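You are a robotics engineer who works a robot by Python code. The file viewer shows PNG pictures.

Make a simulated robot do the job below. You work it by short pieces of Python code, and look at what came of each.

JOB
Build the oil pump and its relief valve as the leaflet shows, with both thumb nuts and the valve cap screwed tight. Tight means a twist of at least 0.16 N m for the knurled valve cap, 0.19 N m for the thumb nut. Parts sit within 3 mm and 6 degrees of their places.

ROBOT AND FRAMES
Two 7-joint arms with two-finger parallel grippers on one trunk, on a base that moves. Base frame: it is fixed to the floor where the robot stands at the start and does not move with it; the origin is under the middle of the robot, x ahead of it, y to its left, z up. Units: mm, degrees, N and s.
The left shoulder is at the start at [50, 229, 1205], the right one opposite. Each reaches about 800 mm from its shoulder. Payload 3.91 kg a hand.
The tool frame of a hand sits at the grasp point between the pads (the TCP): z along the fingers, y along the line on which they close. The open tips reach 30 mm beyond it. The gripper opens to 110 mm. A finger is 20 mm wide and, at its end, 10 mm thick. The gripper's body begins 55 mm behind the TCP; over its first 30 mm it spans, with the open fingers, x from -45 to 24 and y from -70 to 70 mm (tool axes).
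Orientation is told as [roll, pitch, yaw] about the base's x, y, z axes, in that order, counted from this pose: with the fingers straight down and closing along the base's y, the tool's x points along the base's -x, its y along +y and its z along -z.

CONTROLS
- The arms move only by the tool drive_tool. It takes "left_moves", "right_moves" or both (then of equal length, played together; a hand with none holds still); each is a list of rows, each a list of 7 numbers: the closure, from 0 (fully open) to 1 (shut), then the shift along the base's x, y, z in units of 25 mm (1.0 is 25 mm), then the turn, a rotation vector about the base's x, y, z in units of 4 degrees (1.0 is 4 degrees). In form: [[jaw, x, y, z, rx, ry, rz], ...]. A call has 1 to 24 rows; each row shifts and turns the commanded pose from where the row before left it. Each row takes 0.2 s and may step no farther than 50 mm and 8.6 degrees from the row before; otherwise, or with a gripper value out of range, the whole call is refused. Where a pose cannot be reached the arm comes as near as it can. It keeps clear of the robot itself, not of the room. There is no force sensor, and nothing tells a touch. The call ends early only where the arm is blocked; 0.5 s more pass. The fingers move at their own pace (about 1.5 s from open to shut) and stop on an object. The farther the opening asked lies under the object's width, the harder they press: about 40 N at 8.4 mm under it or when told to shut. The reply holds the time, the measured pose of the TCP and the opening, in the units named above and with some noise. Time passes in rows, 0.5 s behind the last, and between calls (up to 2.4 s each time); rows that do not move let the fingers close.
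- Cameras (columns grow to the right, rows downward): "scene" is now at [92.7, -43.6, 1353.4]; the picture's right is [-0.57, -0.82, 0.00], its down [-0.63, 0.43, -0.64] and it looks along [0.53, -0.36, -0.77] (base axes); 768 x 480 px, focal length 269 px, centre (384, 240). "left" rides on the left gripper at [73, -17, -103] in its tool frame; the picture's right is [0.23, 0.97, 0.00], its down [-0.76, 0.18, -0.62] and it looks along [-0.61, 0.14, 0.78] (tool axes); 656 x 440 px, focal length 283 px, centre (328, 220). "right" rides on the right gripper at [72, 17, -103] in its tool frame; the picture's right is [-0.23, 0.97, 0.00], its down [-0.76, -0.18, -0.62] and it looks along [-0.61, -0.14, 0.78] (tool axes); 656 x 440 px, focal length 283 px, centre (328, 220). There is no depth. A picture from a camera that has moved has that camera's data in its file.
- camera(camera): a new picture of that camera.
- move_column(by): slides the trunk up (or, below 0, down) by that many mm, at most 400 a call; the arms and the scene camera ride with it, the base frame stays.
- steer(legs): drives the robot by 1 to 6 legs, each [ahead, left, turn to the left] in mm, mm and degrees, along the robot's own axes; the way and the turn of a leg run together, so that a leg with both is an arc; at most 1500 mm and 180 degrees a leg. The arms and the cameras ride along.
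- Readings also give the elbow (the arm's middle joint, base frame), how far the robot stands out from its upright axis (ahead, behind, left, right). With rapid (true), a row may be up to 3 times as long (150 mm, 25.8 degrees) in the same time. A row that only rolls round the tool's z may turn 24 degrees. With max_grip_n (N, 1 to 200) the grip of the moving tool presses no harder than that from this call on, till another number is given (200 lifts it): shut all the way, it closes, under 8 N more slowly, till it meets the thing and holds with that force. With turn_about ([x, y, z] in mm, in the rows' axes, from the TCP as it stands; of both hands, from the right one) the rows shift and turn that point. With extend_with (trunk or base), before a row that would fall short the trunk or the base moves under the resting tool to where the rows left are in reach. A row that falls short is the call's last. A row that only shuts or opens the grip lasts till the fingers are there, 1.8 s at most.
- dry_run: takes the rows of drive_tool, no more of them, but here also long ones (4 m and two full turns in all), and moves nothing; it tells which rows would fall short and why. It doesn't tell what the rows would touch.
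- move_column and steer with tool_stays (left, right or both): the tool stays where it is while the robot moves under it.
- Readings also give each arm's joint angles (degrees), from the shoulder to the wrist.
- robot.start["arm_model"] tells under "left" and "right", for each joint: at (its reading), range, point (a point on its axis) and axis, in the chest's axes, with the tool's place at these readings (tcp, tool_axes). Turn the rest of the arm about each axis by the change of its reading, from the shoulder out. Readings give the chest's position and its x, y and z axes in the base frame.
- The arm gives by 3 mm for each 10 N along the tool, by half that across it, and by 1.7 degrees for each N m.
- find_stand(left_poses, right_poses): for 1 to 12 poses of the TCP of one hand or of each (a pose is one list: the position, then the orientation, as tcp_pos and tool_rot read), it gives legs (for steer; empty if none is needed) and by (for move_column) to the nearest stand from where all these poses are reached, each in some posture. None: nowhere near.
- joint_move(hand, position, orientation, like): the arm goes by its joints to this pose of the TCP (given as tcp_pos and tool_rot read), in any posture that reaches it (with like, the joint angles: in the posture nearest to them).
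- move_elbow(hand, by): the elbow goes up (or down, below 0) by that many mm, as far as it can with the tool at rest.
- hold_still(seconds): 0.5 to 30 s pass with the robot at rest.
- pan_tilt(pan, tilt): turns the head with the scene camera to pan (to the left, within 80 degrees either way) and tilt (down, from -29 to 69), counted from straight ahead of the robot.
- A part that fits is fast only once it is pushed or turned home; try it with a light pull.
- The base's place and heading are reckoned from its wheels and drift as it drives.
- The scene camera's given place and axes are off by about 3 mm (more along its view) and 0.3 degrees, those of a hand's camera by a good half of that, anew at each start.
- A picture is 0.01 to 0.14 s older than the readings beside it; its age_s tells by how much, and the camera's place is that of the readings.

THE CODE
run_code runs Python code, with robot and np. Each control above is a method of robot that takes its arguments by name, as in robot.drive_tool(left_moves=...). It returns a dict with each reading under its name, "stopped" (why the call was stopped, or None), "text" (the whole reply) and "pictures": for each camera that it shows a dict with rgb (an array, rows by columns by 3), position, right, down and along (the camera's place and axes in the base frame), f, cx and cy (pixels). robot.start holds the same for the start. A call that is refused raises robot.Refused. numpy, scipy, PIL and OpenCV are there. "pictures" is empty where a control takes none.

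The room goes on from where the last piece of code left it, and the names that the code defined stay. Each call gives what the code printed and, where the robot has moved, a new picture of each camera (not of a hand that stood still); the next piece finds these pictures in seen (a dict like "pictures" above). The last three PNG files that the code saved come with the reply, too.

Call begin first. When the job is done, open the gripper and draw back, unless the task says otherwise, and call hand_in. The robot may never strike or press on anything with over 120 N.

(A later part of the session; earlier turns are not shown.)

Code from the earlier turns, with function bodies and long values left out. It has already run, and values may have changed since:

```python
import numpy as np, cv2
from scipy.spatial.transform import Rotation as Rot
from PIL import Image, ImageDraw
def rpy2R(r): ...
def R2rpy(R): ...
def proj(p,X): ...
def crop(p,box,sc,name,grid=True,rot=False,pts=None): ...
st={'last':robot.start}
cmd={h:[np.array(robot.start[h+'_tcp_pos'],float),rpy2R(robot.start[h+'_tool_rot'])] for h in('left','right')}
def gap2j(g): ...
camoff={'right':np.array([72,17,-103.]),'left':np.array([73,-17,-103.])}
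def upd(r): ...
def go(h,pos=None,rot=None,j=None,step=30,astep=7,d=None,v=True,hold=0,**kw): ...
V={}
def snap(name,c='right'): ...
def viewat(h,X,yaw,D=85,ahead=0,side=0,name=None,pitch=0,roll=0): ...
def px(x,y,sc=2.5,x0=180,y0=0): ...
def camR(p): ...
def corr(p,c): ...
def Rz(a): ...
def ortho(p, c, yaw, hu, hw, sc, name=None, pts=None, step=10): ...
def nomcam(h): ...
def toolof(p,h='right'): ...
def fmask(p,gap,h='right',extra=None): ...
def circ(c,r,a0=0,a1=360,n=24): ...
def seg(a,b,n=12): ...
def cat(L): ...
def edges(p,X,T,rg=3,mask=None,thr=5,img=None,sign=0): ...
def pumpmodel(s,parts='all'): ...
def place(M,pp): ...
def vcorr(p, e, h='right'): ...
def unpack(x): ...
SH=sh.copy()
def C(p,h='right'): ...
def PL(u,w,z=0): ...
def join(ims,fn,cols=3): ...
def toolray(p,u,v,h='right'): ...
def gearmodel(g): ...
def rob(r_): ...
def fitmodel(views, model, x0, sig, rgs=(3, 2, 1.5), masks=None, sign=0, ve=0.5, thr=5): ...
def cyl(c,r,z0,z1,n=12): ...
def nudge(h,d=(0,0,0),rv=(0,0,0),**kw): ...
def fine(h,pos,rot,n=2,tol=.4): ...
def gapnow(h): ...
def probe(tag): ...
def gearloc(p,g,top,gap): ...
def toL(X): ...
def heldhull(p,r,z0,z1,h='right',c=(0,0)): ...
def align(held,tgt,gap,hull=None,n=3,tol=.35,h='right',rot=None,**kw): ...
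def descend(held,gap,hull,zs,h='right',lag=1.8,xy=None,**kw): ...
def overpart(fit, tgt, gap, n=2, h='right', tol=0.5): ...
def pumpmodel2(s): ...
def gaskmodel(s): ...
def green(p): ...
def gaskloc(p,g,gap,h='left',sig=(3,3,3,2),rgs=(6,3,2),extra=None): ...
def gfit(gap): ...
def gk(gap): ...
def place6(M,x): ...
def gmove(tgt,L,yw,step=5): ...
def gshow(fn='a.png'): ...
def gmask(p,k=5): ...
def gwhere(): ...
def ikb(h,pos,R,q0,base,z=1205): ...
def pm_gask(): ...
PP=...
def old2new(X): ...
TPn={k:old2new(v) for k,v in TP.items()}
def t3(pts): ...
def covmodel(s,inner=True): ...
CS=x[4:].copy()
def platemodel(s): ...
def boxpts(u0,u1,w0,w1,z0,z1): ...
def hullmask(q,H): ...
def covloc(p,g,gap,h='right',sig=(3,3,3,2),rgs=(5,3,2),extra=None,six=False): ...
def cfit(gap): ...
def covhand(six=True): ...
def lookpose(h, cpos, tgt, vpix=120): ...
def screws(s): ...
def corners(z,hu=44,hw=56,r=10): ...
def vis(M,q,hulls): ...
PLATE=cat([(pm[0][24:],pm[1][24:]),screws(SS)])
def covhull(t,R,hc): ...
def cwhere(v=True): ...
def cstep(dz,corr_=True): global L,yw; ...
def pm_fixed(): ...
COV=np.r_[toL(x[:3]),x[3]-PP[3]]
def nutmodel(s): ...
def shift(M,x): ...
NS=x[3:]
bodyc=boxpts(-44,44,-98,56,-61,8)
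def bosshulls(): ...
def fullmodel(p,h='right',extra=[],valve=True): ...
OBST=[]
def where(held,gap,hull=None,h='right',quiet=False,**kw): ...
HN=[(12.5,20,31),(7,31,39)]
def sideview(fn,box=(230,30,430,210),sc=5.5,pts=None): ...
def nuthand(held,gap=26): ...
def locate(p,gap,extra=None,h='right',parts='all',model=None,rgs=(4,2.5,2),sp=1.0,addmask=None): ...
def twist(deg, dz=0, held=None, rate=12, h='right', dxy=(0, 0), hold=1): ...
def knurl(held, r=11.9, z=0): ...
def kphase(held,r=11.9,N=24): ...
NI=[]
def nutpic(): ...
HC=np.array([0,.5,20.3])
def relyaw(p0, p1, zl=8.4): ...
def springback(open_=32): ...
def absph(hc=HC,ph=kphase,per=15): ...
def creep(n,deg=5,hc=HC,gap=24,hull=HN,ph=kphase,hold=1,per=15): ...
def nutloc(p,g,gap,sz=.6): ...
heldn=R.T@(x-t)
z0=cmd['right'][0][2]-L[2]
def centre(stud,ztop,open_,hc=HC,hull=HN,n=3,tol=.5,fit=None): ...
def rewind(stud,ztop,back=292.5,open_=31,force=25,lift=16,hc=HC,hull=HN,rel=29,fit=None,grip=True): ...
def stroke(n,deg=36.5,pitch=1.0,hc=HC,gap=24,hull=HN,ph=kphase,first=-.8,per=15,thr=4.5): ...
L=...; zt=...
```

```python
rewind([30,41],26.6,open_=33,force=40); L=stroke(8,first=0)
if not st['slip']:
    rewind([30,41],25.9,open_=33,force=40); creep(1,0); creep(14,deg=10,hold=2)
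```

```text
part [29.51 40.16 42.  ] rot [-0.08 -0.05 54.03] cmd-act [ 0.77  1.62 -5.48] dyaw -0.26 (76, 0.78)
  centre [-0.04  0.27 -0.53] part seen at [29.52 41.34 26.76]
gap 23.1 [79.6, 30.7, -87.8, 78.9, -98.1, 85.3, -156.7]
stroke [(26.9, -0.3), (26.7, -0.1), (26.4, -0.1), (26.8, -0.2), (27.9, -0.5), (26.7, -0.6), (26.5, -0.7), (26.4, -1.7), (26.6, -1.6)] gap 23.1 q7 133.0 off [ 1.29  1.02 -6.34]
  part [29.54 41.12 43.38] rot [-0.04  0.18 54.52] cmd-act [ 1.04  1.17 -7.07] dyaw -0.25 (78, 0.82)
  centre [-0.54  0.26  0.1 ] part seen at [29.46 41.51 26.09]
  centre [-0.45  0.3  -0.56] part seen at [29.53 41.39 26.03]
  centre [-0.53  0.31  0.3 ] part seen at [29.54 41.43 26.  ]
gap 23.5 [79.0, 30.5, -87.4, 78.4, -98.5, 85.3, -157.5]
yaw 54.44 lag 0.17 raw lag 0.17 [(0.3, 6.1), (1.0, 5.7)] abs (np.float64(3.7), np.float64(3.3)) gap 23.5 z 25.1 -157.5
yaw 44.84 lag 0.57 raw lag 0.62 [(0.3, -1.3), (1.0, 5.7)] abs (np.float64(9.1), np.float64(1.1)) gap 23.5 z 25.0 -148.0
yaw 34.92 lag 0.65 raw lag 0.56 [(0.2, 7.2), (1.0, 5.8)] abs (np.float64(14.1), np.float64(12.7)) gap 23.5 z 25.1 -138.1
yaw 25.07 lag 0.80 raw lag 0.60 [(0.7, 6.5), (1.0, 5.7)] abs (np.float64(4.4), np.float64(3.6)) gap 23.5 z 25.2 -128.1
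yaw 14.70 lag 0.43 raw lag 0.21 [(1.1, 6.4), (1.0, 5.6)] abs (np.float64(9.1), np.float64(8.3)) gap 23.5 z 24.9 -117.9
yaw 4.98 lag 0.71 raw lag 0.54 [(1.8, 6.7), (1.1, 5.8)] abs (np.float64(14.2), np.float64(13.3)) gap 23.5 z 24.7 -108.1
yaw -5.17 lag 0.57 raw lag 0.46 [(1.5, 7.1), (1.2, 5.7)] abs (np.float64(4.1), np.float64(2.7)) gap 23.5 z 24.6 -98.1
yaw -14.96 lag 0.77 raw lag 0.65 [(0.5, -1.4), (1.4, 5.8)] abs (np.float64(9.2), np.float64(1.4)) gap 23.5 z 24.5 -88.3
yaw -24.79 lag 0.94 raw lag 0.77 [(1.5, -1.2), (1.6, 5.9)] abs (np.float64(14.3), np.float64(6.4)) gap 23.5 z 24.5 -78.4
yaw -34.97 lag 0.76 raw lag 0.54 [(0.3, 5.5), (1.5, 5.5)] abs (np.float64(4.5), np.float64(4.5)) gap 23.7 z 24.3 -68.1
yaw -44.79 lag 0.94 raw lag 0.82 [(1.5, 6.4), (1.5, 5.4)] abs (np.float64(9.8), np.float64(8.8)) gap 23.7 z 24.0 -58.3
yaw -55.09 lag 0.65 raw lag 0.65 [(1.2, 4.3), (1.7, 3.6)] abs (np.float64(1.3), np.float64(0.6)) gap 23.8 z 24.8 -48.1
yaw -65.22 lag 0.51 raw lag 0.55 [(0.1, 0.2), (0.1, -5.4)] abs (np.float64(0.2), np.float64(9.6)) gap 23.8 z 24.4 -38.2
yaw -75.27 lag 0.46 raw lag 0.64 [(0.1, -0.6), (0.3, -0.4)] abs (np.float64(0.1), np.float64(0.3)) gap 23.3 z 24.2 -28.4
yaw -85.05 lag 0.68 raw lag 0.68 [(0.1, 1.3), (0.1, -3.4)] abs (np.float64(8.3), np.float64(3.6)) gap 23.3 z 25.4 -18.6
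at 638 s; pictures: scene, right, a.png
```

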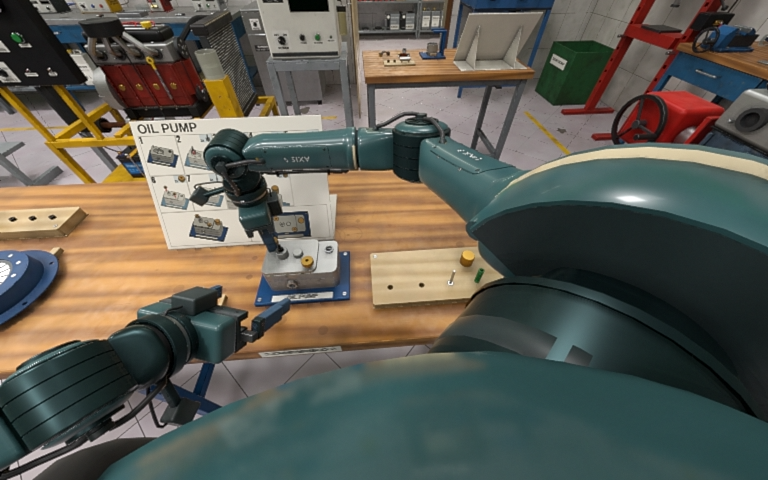

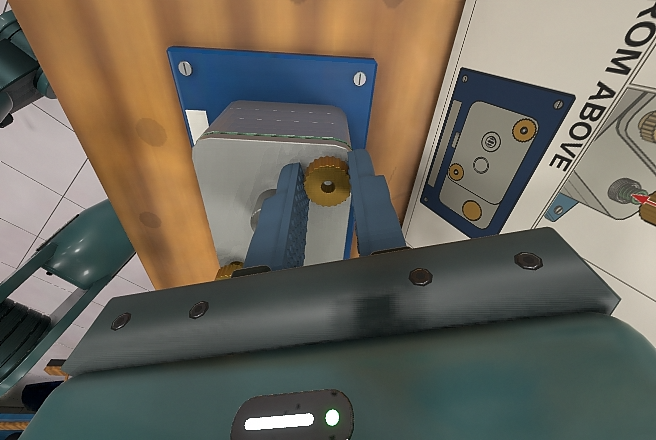

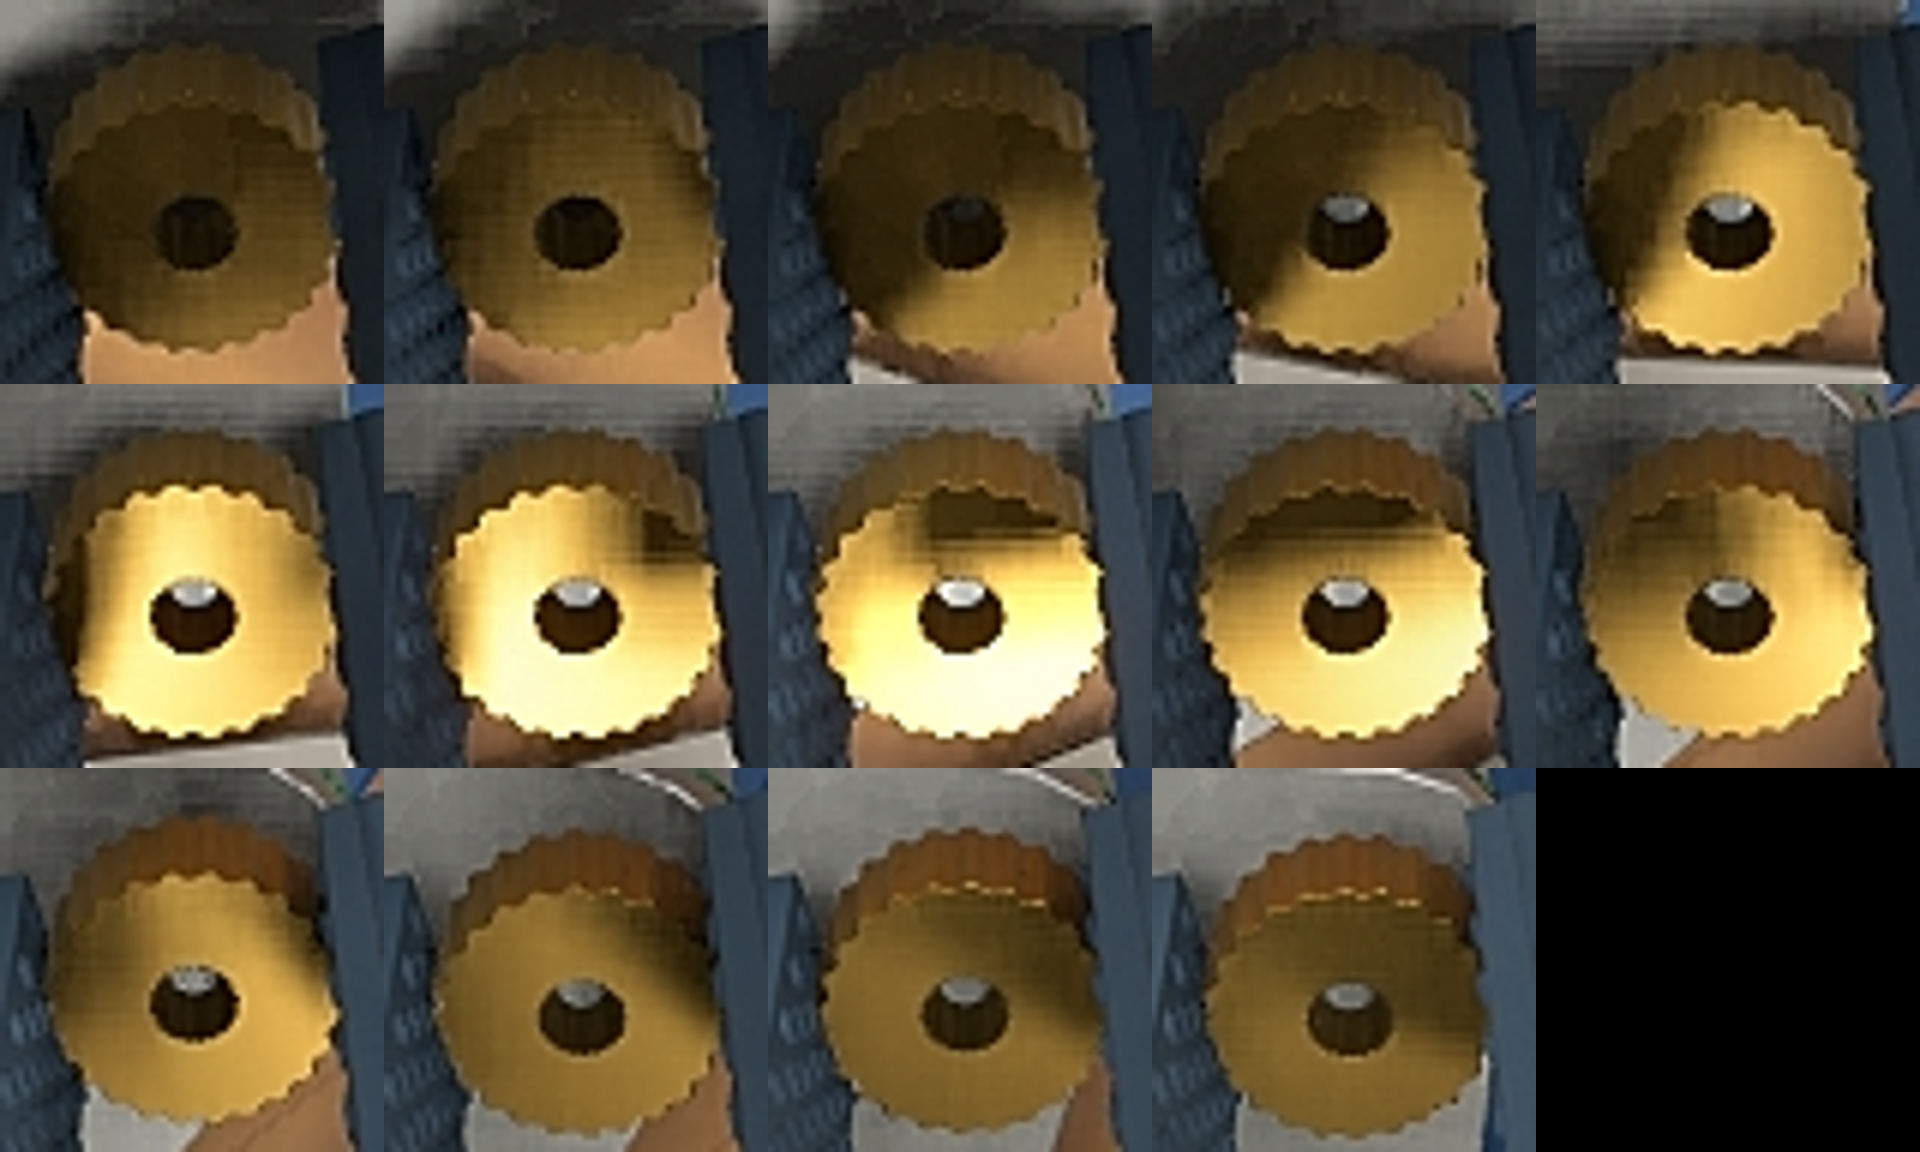

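```python
rewind([30,41],25.5,back=112.5,open_=33,force=45); nudge('right',[0,0,0],hold=1)
creep(1,0); creep(8,deg=4,hold=1); springback(29)
```

```text
part [29.32 42.02 41.26] rot [ 0.12 -0.   27.09] cmd-act [ 1.02  0.86 -6.89] dyaw -0.32 (102, 0.78)
  centre [-0.08  0.75 -1.91] part seen at [29.59 41.55 25.72]
  centre [-0.03 -0.16  1.22] part seen at [29.64 41.5  25.65]
  centre [-0.06  0.44  0.34] part seen at [29.58 41.62 25.65]
gap 23.6 [77.9, 30.6, -85.6, 78.6, -99.7, 86.1, -130.1]
yaw 27.08 lag 0.31 raw lag 0.13 [(0.2, 3.7), (1.0, 2.2)] abs (np.float64(9.9), np.float64(8.4)) gap 23.6 z 25.0 -130.1
yaw 23.91 lag 1.14 raw lag 0.76 [(0.3, 1.6), (1.0, -0.5)] abs (np.float64(9.4), np.float64(7.3)) gap 23.8 z 24.9 -126.7
yaw 19.71 lag 0.94 raw lag 0.69 [(0.8, -3.0), (1.0, -4.1)] abs (np.float64(8.8), np.float64(7.7)) gap 23.8 z 24.8 -122.6
yaw 15.47 lag 0.70 raw lag 0.40 [(1.3, -7.0), (1.1, -7.5)] abs (np.float64(8.0), np.float64(7.5)) gap 23.7 z 24.8 -118.3
yaw 11.57 lag 0.80 raw lag 0.59 [(1.8, 4.4), (1.3, 3.5)] abs (np.float64(8.1), np.float64(7.2)) gap 23.2 z 24.7 -114.5
yaw 7.68 lag 0.91 raw lag 0.71 [(1.7, 1.0), (1.2, -0.2)] abs (np.float64(7.9), np.float64(6.7)) gap 23.1 z 24.6 -110.7
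yaw 3.90 lag 1.13 raw lag 0.94 [(2.1, -2.3), (1.0, -3.6)] abs (np.float64(7.5), np.float64(6.2)) gap 23.1 z 24.6 -107.0
yaw -0.08 lag 1.15 raw lag 0.90 [(3.2, -3.7), (1.0, -4.7)] abs (np.float64(4.6), np.float64(3.6)) gap 23.1 z 24.5 -103.1
yaw -4.09 lag 1.14 raw lag 0.89 [(1.9, -5.0), (1.0, -5.3)] abs (np.float64(1.2), np.float64(0.9)) gap 23.1 z 24.5 -98.9
spring-back [ 0.19  0.53 -0.27 -0.09  0.05 -0.94] 214 raw -0.59 q7 -98.9 -98.3 => 0.55 N m
at 654 s; pictures: scene, right, a.png
```

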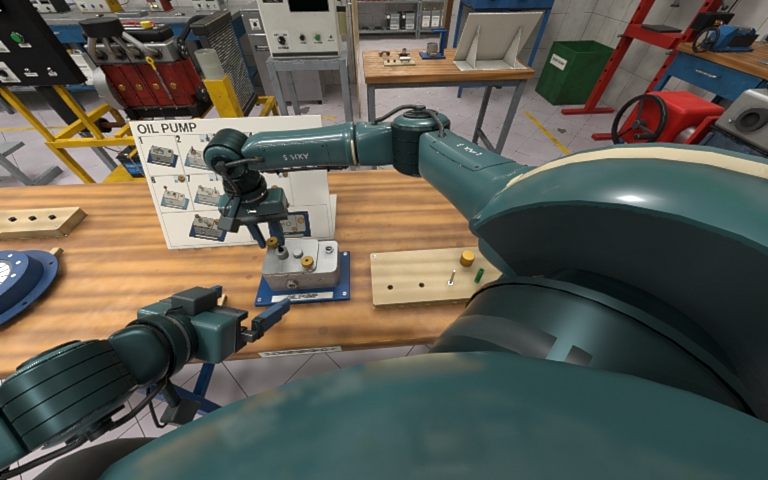

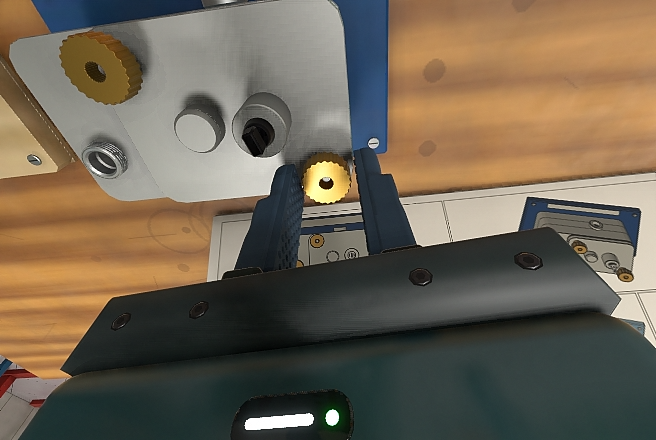

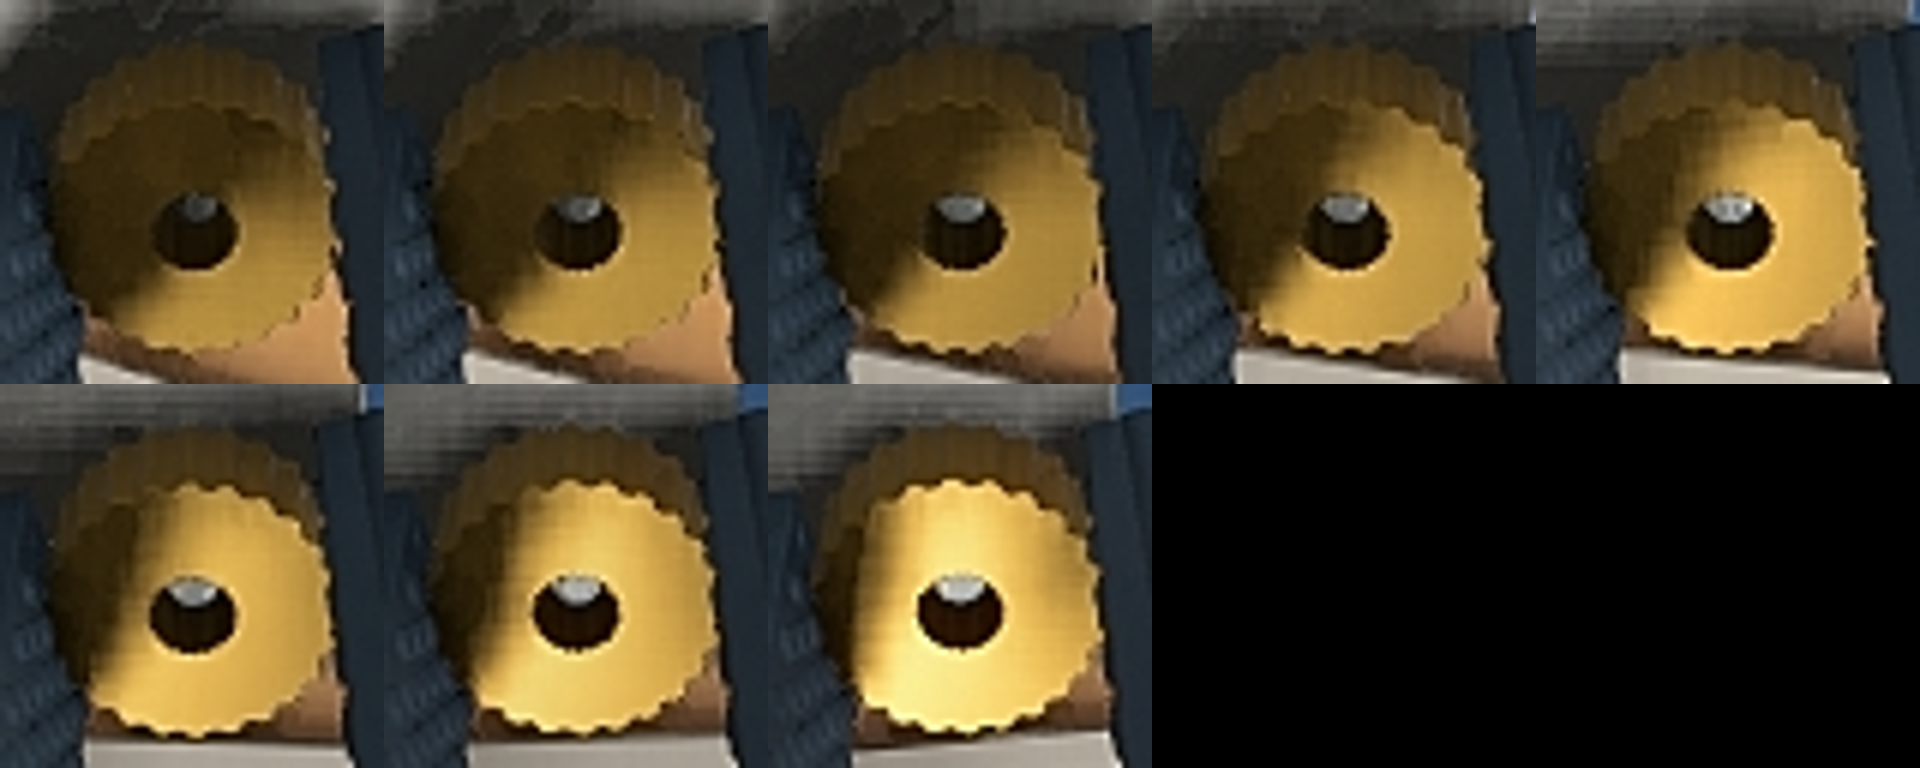

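```python
nudge('right',[0,0,40],step=8)
OBST[:]=[cyl(PL(30,41),12.5,PP[2]+9,PP[2]+26)]
go('right',PL(-30,-41,25.5+20.3+18-6),[0,0,25],j=gap2j(33),step=15,hold=3,v=False)
st['off']=np.array([0,1,-6.]); L,R=where(HC,33,HN); d=np.r_[-30,-41,25.5]-L; print(d)
assert np.linalg.norm(d[:2])<4
nudge('right',Rz(PP[3])@d*[1,1,0]); nudge('right',[0,0,d[2]],step=4,hold=1); centre([-30,-41],25.5,33,n=2)
go('right',j=1,max_grip_n=44,hold=2,v=False); creep(1,0); creep(6,deg=3,hold=1); springback(31)
```

```text
part [-31.25 -41.57  44.86] rot [ 0.21 -0.04 25.2 ] cmd-act [ 0.92  1.04 -7.36] dyaw -0.2 (134, 0.76)
[  1.25   0.57 -19.36]
  centre [-0.46 -0.02  1.85] part seen at [-29.83 -40.95  25.69]
  centre [-0.36 -0.17  0.35] part seen at [-29.98 -41.01  25.77]
yaw 25.18 lag 0.18 raw lag 0.14 [(2.0, -5.8), (0.9, -5.4)] abs (np.float64(0.6), np.float64(1.0)) gap 23.8 z 25.6 -115.6
yaw 22.74 lag 0.74 raw lag 0.47 [(2.6, 6.7), (1.4, 7.2)] abs (np.float64(0.5), np.float64(1.0)) gap 23.7 z 25.7 -112.9
yaw 19.89 lag 0.89 raw lag 0.56 [(2.9, 3.7), (1.5, 4.9)] abs (np.float64(15.0), np.float64(1.2)) gap 23.7 z 25.7 -110.2
yaw 16.54 lag 0.54 raw lag 0.46 [(3.2, 0.7), (1.9, 1.3)] abs (np.float64(0.2), np.float64(0.8)) gap 23.2 z 25.7 -106.7
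yaw 13.92 lag 0.92 raw lag 0.68 [(2.7, -1.8), (1.8, -1.3)] abs (np.float64(0.2), np.float64(0.7)) gap 23.3 z 25.8 -103.9
yaw 11.02 lag 1.02 raw lag 0.71 [(3.0, -3.9), (1.6, -3.3)] abs (np.float64(14.3), np.float64(14.9)) gap 23.2 z 25.8 -101.0
yaw 8.11 lag 1.11 raw lag 0.90 [(3.3, -4.5), (1.9, -4.0)] abs (np.float64(12.1), np.float64(12.6)) gap 23.2 z 25.8 -98.1
spring-back [-0.07 -0.05 -0.05  0.02 -0.04 -0.88] 131 raw -0.56 q7 -98.1 -97.5 => 0.51 N m
at 667 s; pictures: scene, right, a.png
```

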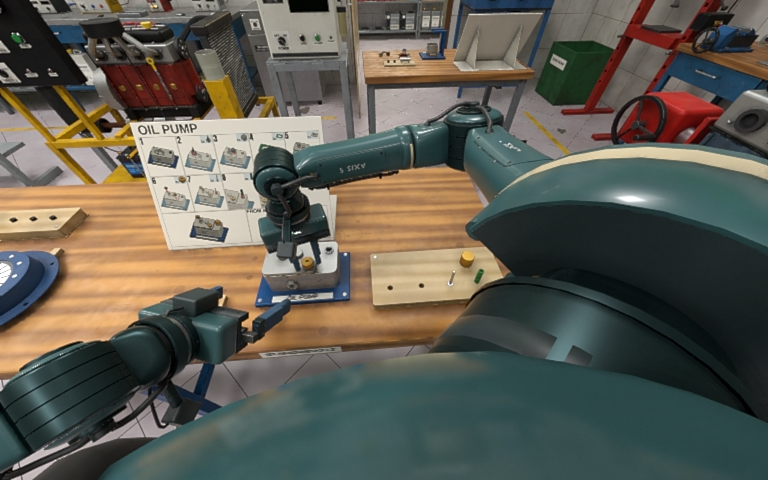

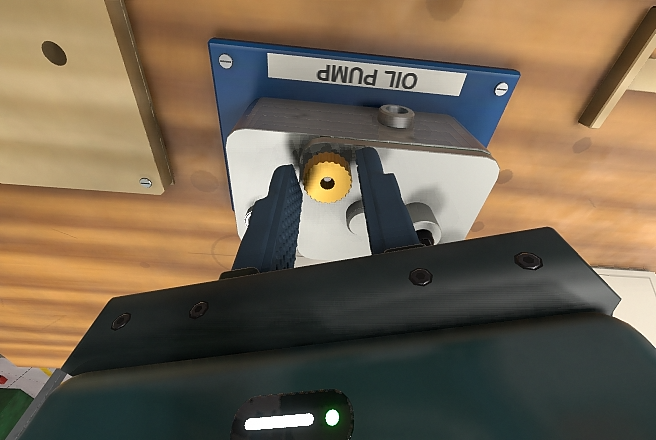

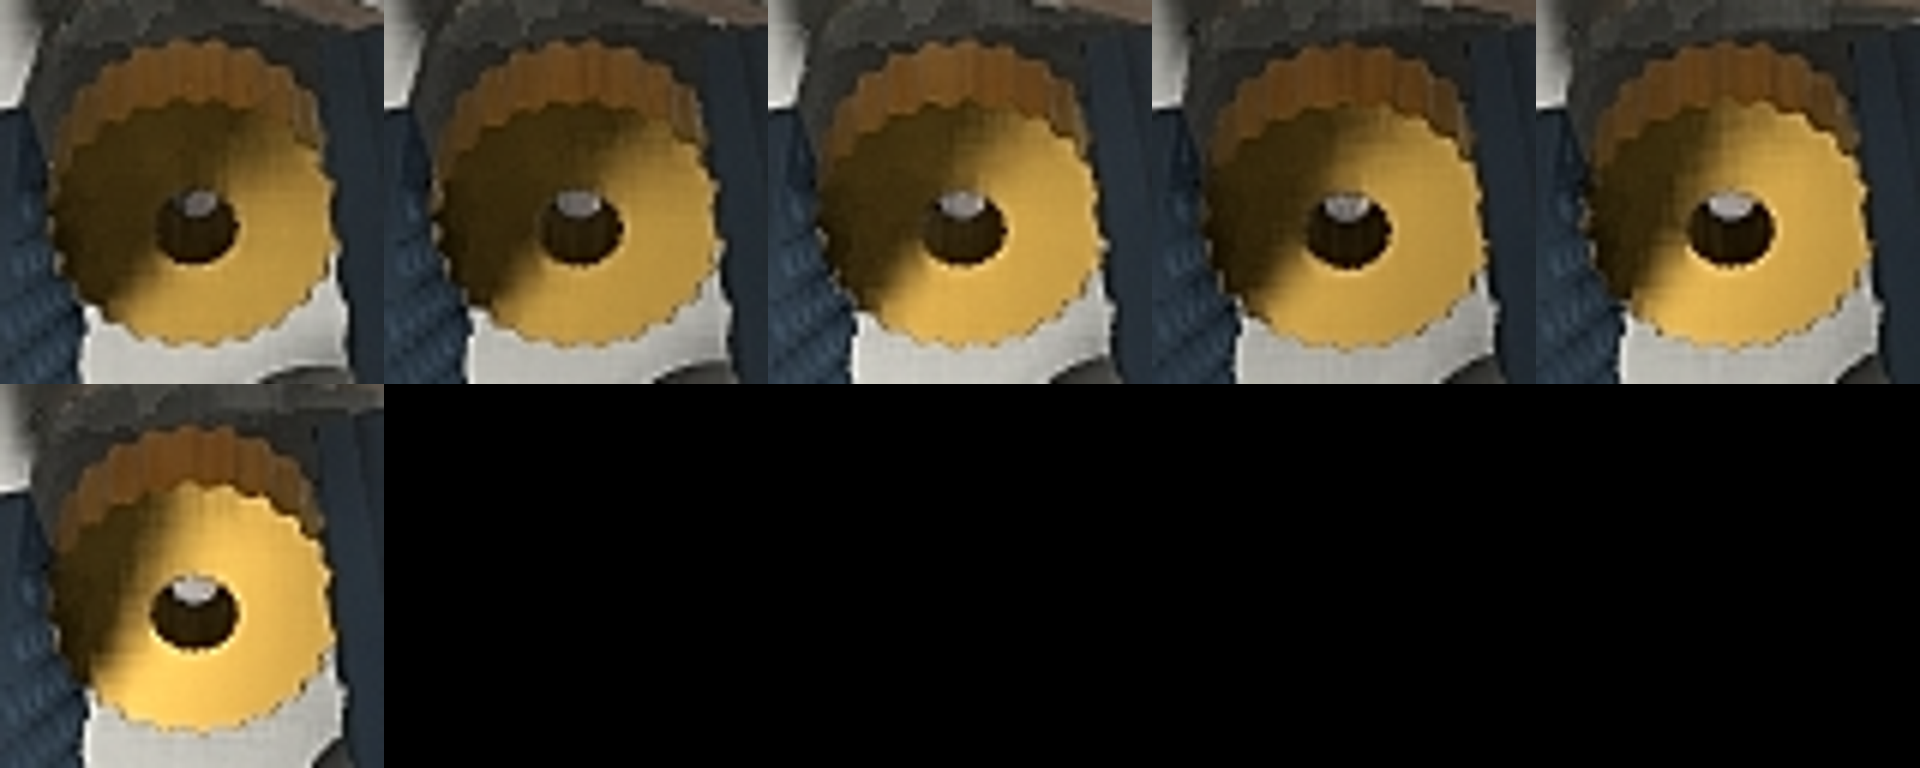

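```python
cmd['right'][0]=cmd['right'][0]-st['off']; st['off']=np.zeros(3)
nudge('right',[0,0,45],step=8)
OBST[:]=[cyl(PL(30,41),12.5,PP[2]+9,PP[2]+26),cyl(PL(-30,-41),12.5,PP[2]+9,PP[2]+26)]
VB=np.array([14.3,-80.0])
R=Rz(PP[3])@rpy2R([0,20,0]); cp=PL(*VB,7+165)
go('right',PL(0,-60,100),[0,0,PP[3]],j=0,v=False)
go('right',cp-R@camoff['right'],R,hold=2); print(toL(cmd['right'][0]),st['last']['right_joint angles'])
p=snap('bore'); q=C(locate(p,110,model=fullmodel(p,extra=OBST))); print(st['loc'],toL(q['position']))
im1=ortho(q,PL(*VB,7.3),PP[3],14,14,28,step=2)
a=np.array(im1).astype(float); im2=Image.fromarray(np.clip(255*(a/255)**.5,0,255).astype(np.uint8)); join([im1,im2],'a.png',2)
```

```text
right t 670.6 pos [541.5, -483.5, 941.0] rot [0.2, 20.0, -11.2] gap 110.0 | cmd [ 540.68 -483.1   939.9 ] [  0.    20.   -11.25] | stop None
[ 46.9  -97.1   50.53] [71.6, 52.4, -78.7, 85.3, -81.7, 91.7, -108.3]
(125, 0.83, array([-0.19, -0.49, -1.24,  0.09, -0.17,  0.21])) [ 14.17 -81.2  172.94]
at 671 s; pictures: scene, right, a.png
```

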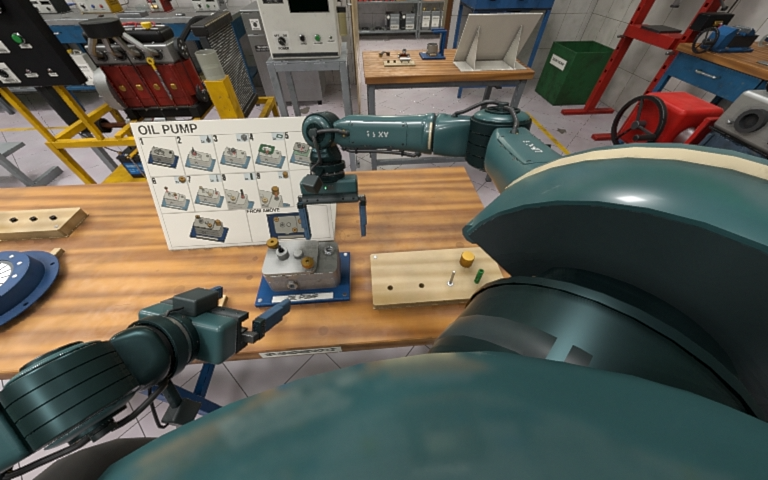

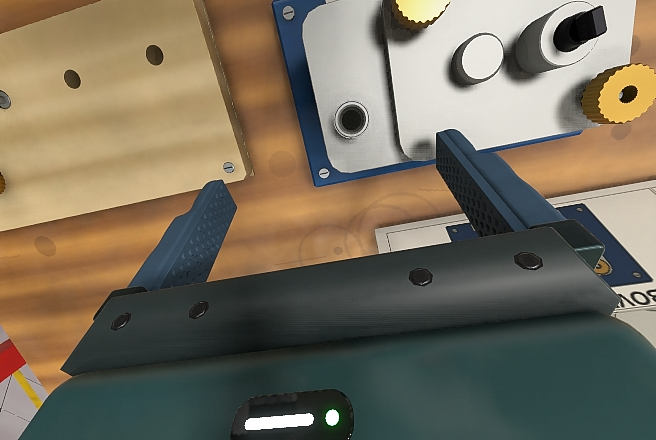

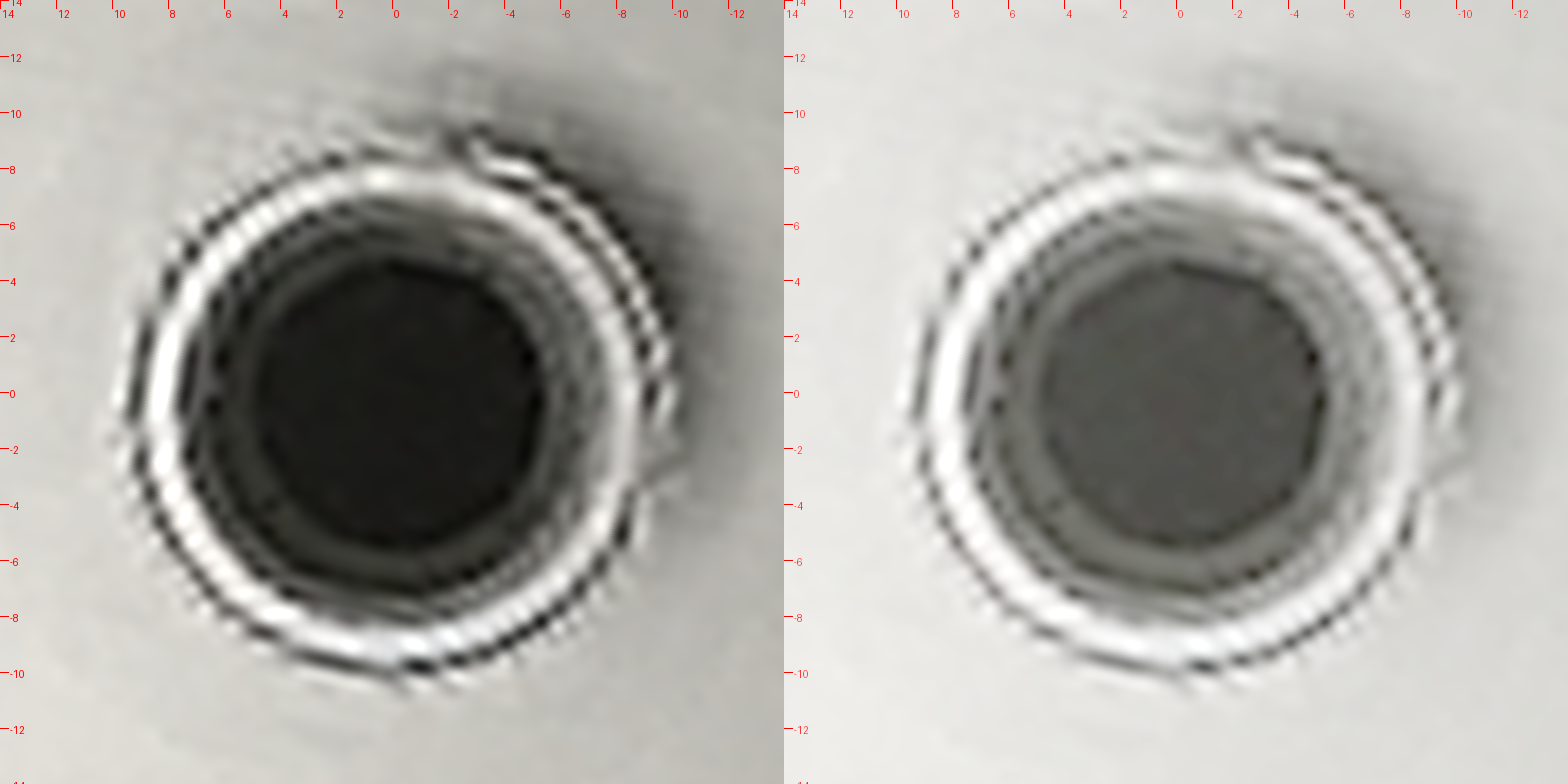

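```python
go('right',PL(0,-40,110),[0,0,PP[3]],v=False)
for n,yw in enumerate((-12,60,-100,-190)):
    viewat('right',PL(0,-40,0),yw,100,name='v%d'%n)
def pm_body():
    uf,ub,wl,wr=SH[:4]; c=corners(0,43.75,77,9.8); k=c[0][:,1]<0
    return cat([seg([uf,-86,0],[uf,-60,0],10),seg([ub,-86,0],[ub,-60,0],8),seg([-30,wr,0],[30,wr,0],18),(c[0][k]+[.1,-21,0],c[1][k])])
vq=[]
for i in range(4):
    p=V['v%d'%i]; cp=C(p); M=cat([vis(place(PLATE,PP),cp,[bodyc]),vis(place(pm_body(),PP),cp,OBST+[boxpts(-44,44,-56,56,1,8.5)])])
    vq.append(C(locate(p,110,model=M,rgs=(5,2.5,1.5)))); print(st['loc'])
ms=[fmask(V['v%d'%i],110) for i in range(4)]
cm=covmodel(CS); CM=cat([(cm[0][:84],cm[1][:84]),corners(0,43.7,55.7,9.7),(cm[0][108:],cm[1][108:])])
x=fitmodel(vq,lambda x:place(place6(CM,x),PP),np.r_[COV,0,0],[1,1,1,1,1,1],masks=[m|sum(hullmask(q,H) for H in OBST+bosshulls()[1:]) for m,q in zip(ms,vq)],ve=.2); print('cover',x,st['fit'][:2]); COV=x[:4]
NUT=[]
for s in(1,-1):
    x=fitmodel(vq,lambda x:place(shift(nutmodel(NS),x),PP),[30*s,41*s,25.5],[2,2,2],masks=ms,ve=.2); print('nut',x,st['fit'][:2]); NUT.append(x)
x=fitmodel(vq,lambda x:place(cat([circ(x[:3],x[3],n=24)]),PP),[14.2,-80,7.3,7.1],[1,1,1,1],rgs=(2,1.5),masks=ms,ve=.2); print('valve',x,st['fit'][:2]); VT=x
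join([ortho(q,PL(*VT[:3]),PP[3],14,14,14,step=2,pts=circ(PL(*VT[:3]),VT[3])[0]) for q in vq],'a.png',4)
```

```text
(90, 0.55, array([-2.1 , -1.2 ,  1.18,  0.01, -0.05, -0.04]))
(82, 0.66, array([-0.09, -0.56,  0.53,  0.16,  0.01,  0.1 ]))
(79, 0.49, array([-1.23,  0.07,  1.  , -0.03, -0.06, -0.09]))
(105, 0.59, array([-0.13, -0.97,  0.97,  0.09, -0.01, -0.08]))
cover [ 0.67 -0.33  8.63 -0.37  0.22 -0.03] (np.int64(494), np.float64(0.6081911798438338))
nut [30.08 40.86 26.33] (np.int64(135), np.float64(0.4434560606453182))
nut [-29.85 -41.03  26.81] (np.int64(271), np.float64(0.6421177849225326))
valve [ 14.21 -80.15   8.15   7.51] (np.int64(96), np.float64(0.7041896974148332))
at 682 s; pictures: scene, right, a.png
```

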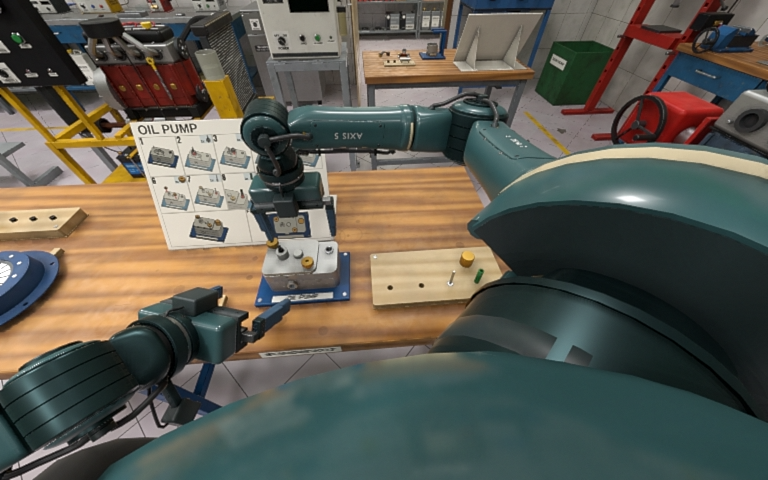

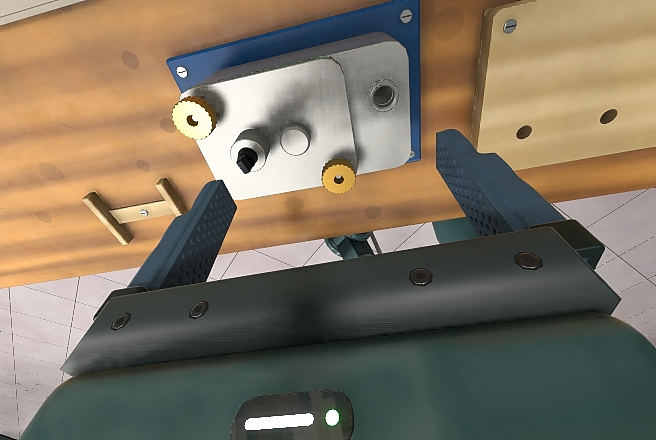

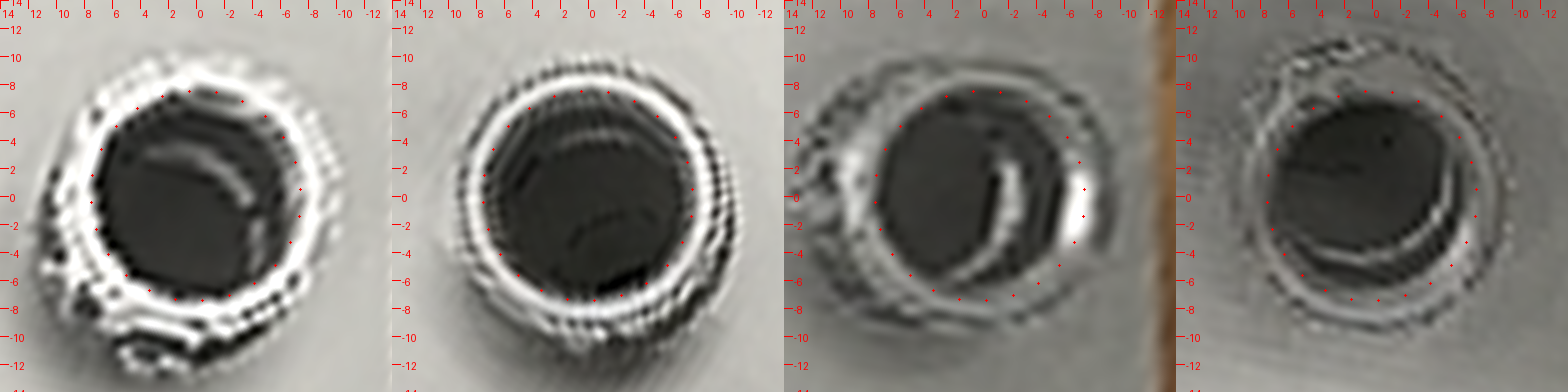

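```python
import inspect
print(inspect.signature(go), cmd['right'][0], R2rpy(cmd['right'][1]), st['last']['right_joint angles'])
go('right',PL(0,-40,130),[0,0,-100],astep=8)
go('right',PL(0,-60,130),[0,0,-11],astep=8)
p=viewat('right',TPn['plt'],-11,D=120,name='t1')
print(st['last']['right_joint angles'], st['last']['right_elbow'] if 'right_elbow' in st['last'] else '')
crop(C(p),(0,0,656,440),2,'a.png',pts=[TPn['plt'],TPn['plb'],TPn['spr'],TPn['cap']])
```

```text
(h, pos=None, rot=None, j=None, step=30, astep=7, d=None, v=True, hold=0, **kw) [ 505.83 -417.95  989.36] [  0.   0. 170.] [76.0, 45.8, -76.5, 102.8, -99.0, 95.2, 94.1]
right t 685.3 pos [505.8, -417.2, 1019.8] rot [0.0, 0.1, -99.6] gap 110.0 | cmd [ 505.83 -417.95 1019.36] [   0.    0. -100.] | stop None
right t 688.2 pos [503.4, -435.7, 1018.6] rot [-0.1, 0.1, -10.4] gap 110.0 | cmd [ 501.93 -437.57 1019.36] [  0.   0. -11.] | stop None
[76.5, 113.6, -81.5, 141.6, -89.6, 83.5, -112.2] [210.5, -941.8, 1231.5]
at 691 s; pictures: scene, right, a.png
```

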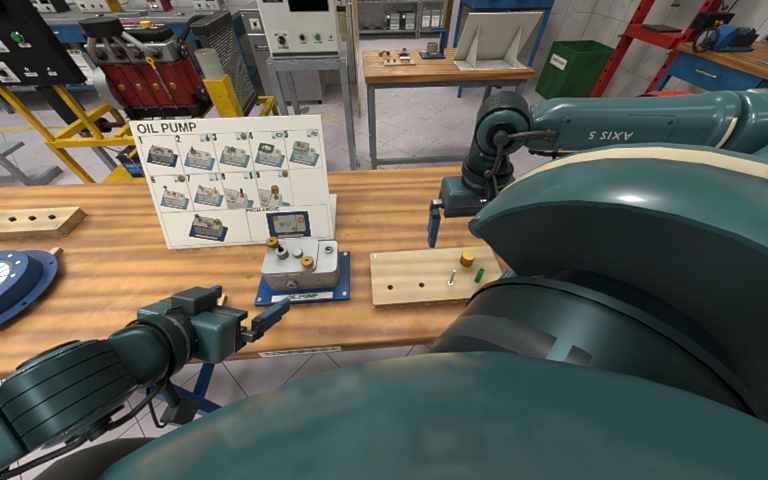

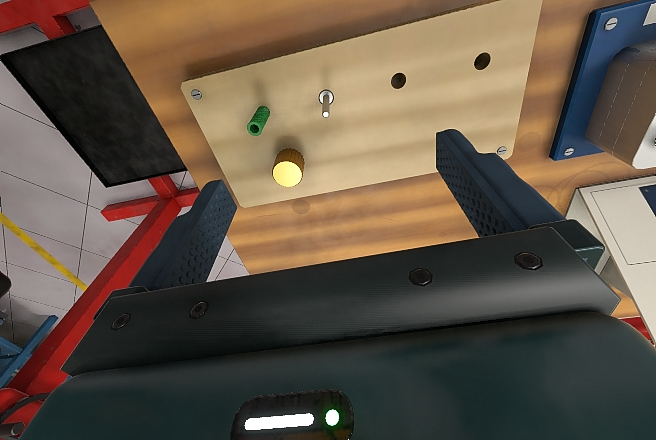

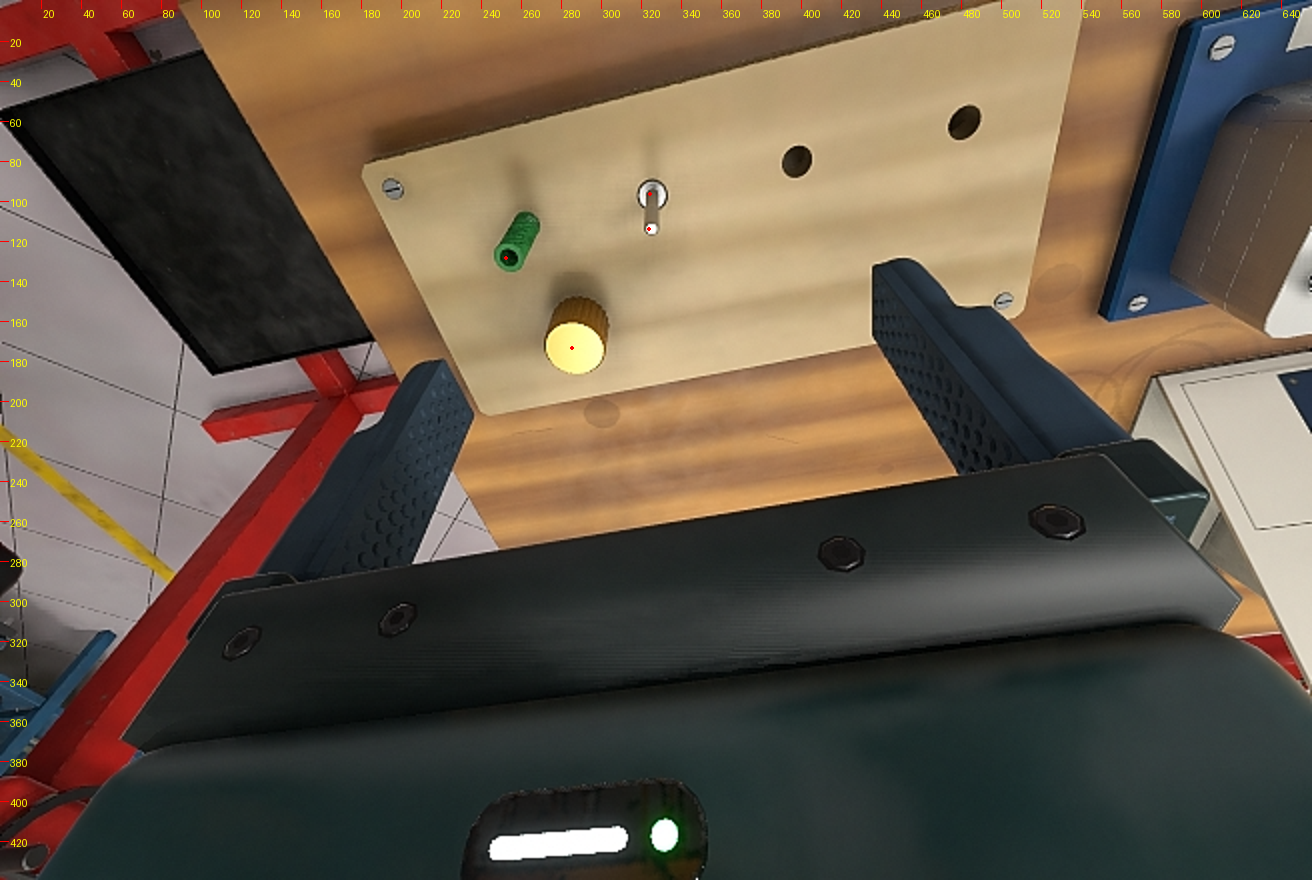

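```python
go('right',j=gap2j(40),v=False)
vs=[]
for nm,X,yaw,D,ah in (('u1',TPn['plt'],-11,50,0),('u2',TPn['plt'],-11,50,35),('u3',TPn['plt'],-60,50,15),('u4',TPn['spr']+[0,0,3],-60,50,15),('u5',TPn['spr']+[0,0,3],-11,50,10)):
    p=viewat('right',X,yaw,D=D,ahead=ah,name=nm); print(nm,st['last']['right_joint angles'], cmd['right'][0])
ims=[]
for nm in ('u1','u2','u3','u4','u5'):
    p=C(V[nm]); u,v=proj(p,(TPn['plt']+TPn['spr'])/2-[0,0,15]); 
    u=int(u);v=int(v)
    crop(p,(u-110,max(0,v-70),u+110,max(0,v-70)+170),3,'tmp.png',pts=[TPn['plt'],TPn['plb'],TPn['spr'],TPn['cap']]); ims.append(Image.open('tmp.png').copy())
join(ims,'a.png',2)
```

```text
u1 [68.7, 109.4, -92.7, 139.1, -103.1, 70.0, -108.8] [ 387.6  -705.49  936.3 ]
['right hand out of reach, approached as far as the arm can: row 2 (row 2: joint 4 at its end (1 is at the shoulder); short by 9.0 mm and 0.0 degrees)']
u2 [68.2, 111.9, -93.8, 144.1, -105.3, 69.7, -105.8] [ 353.24 -698.82  936.3 ]
u3 [75.1, 107.5, -98.3, 139.0, -104.2, 71.7, -58.0] [ 380.1 -692.5  936.3]
u4 [72.6, 119.5, -99.0, 137.3, -102.1, 67.1, -72.0] [ 368.2  -750.89  935.93]
u5 [69.0, 121.1, -96.7, 136.7, -100.8, 65.2, -123.2] [ 365.89 -761.97  935.93]
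at 699 s; pictures: scene, right, tmp.png, a.png
```

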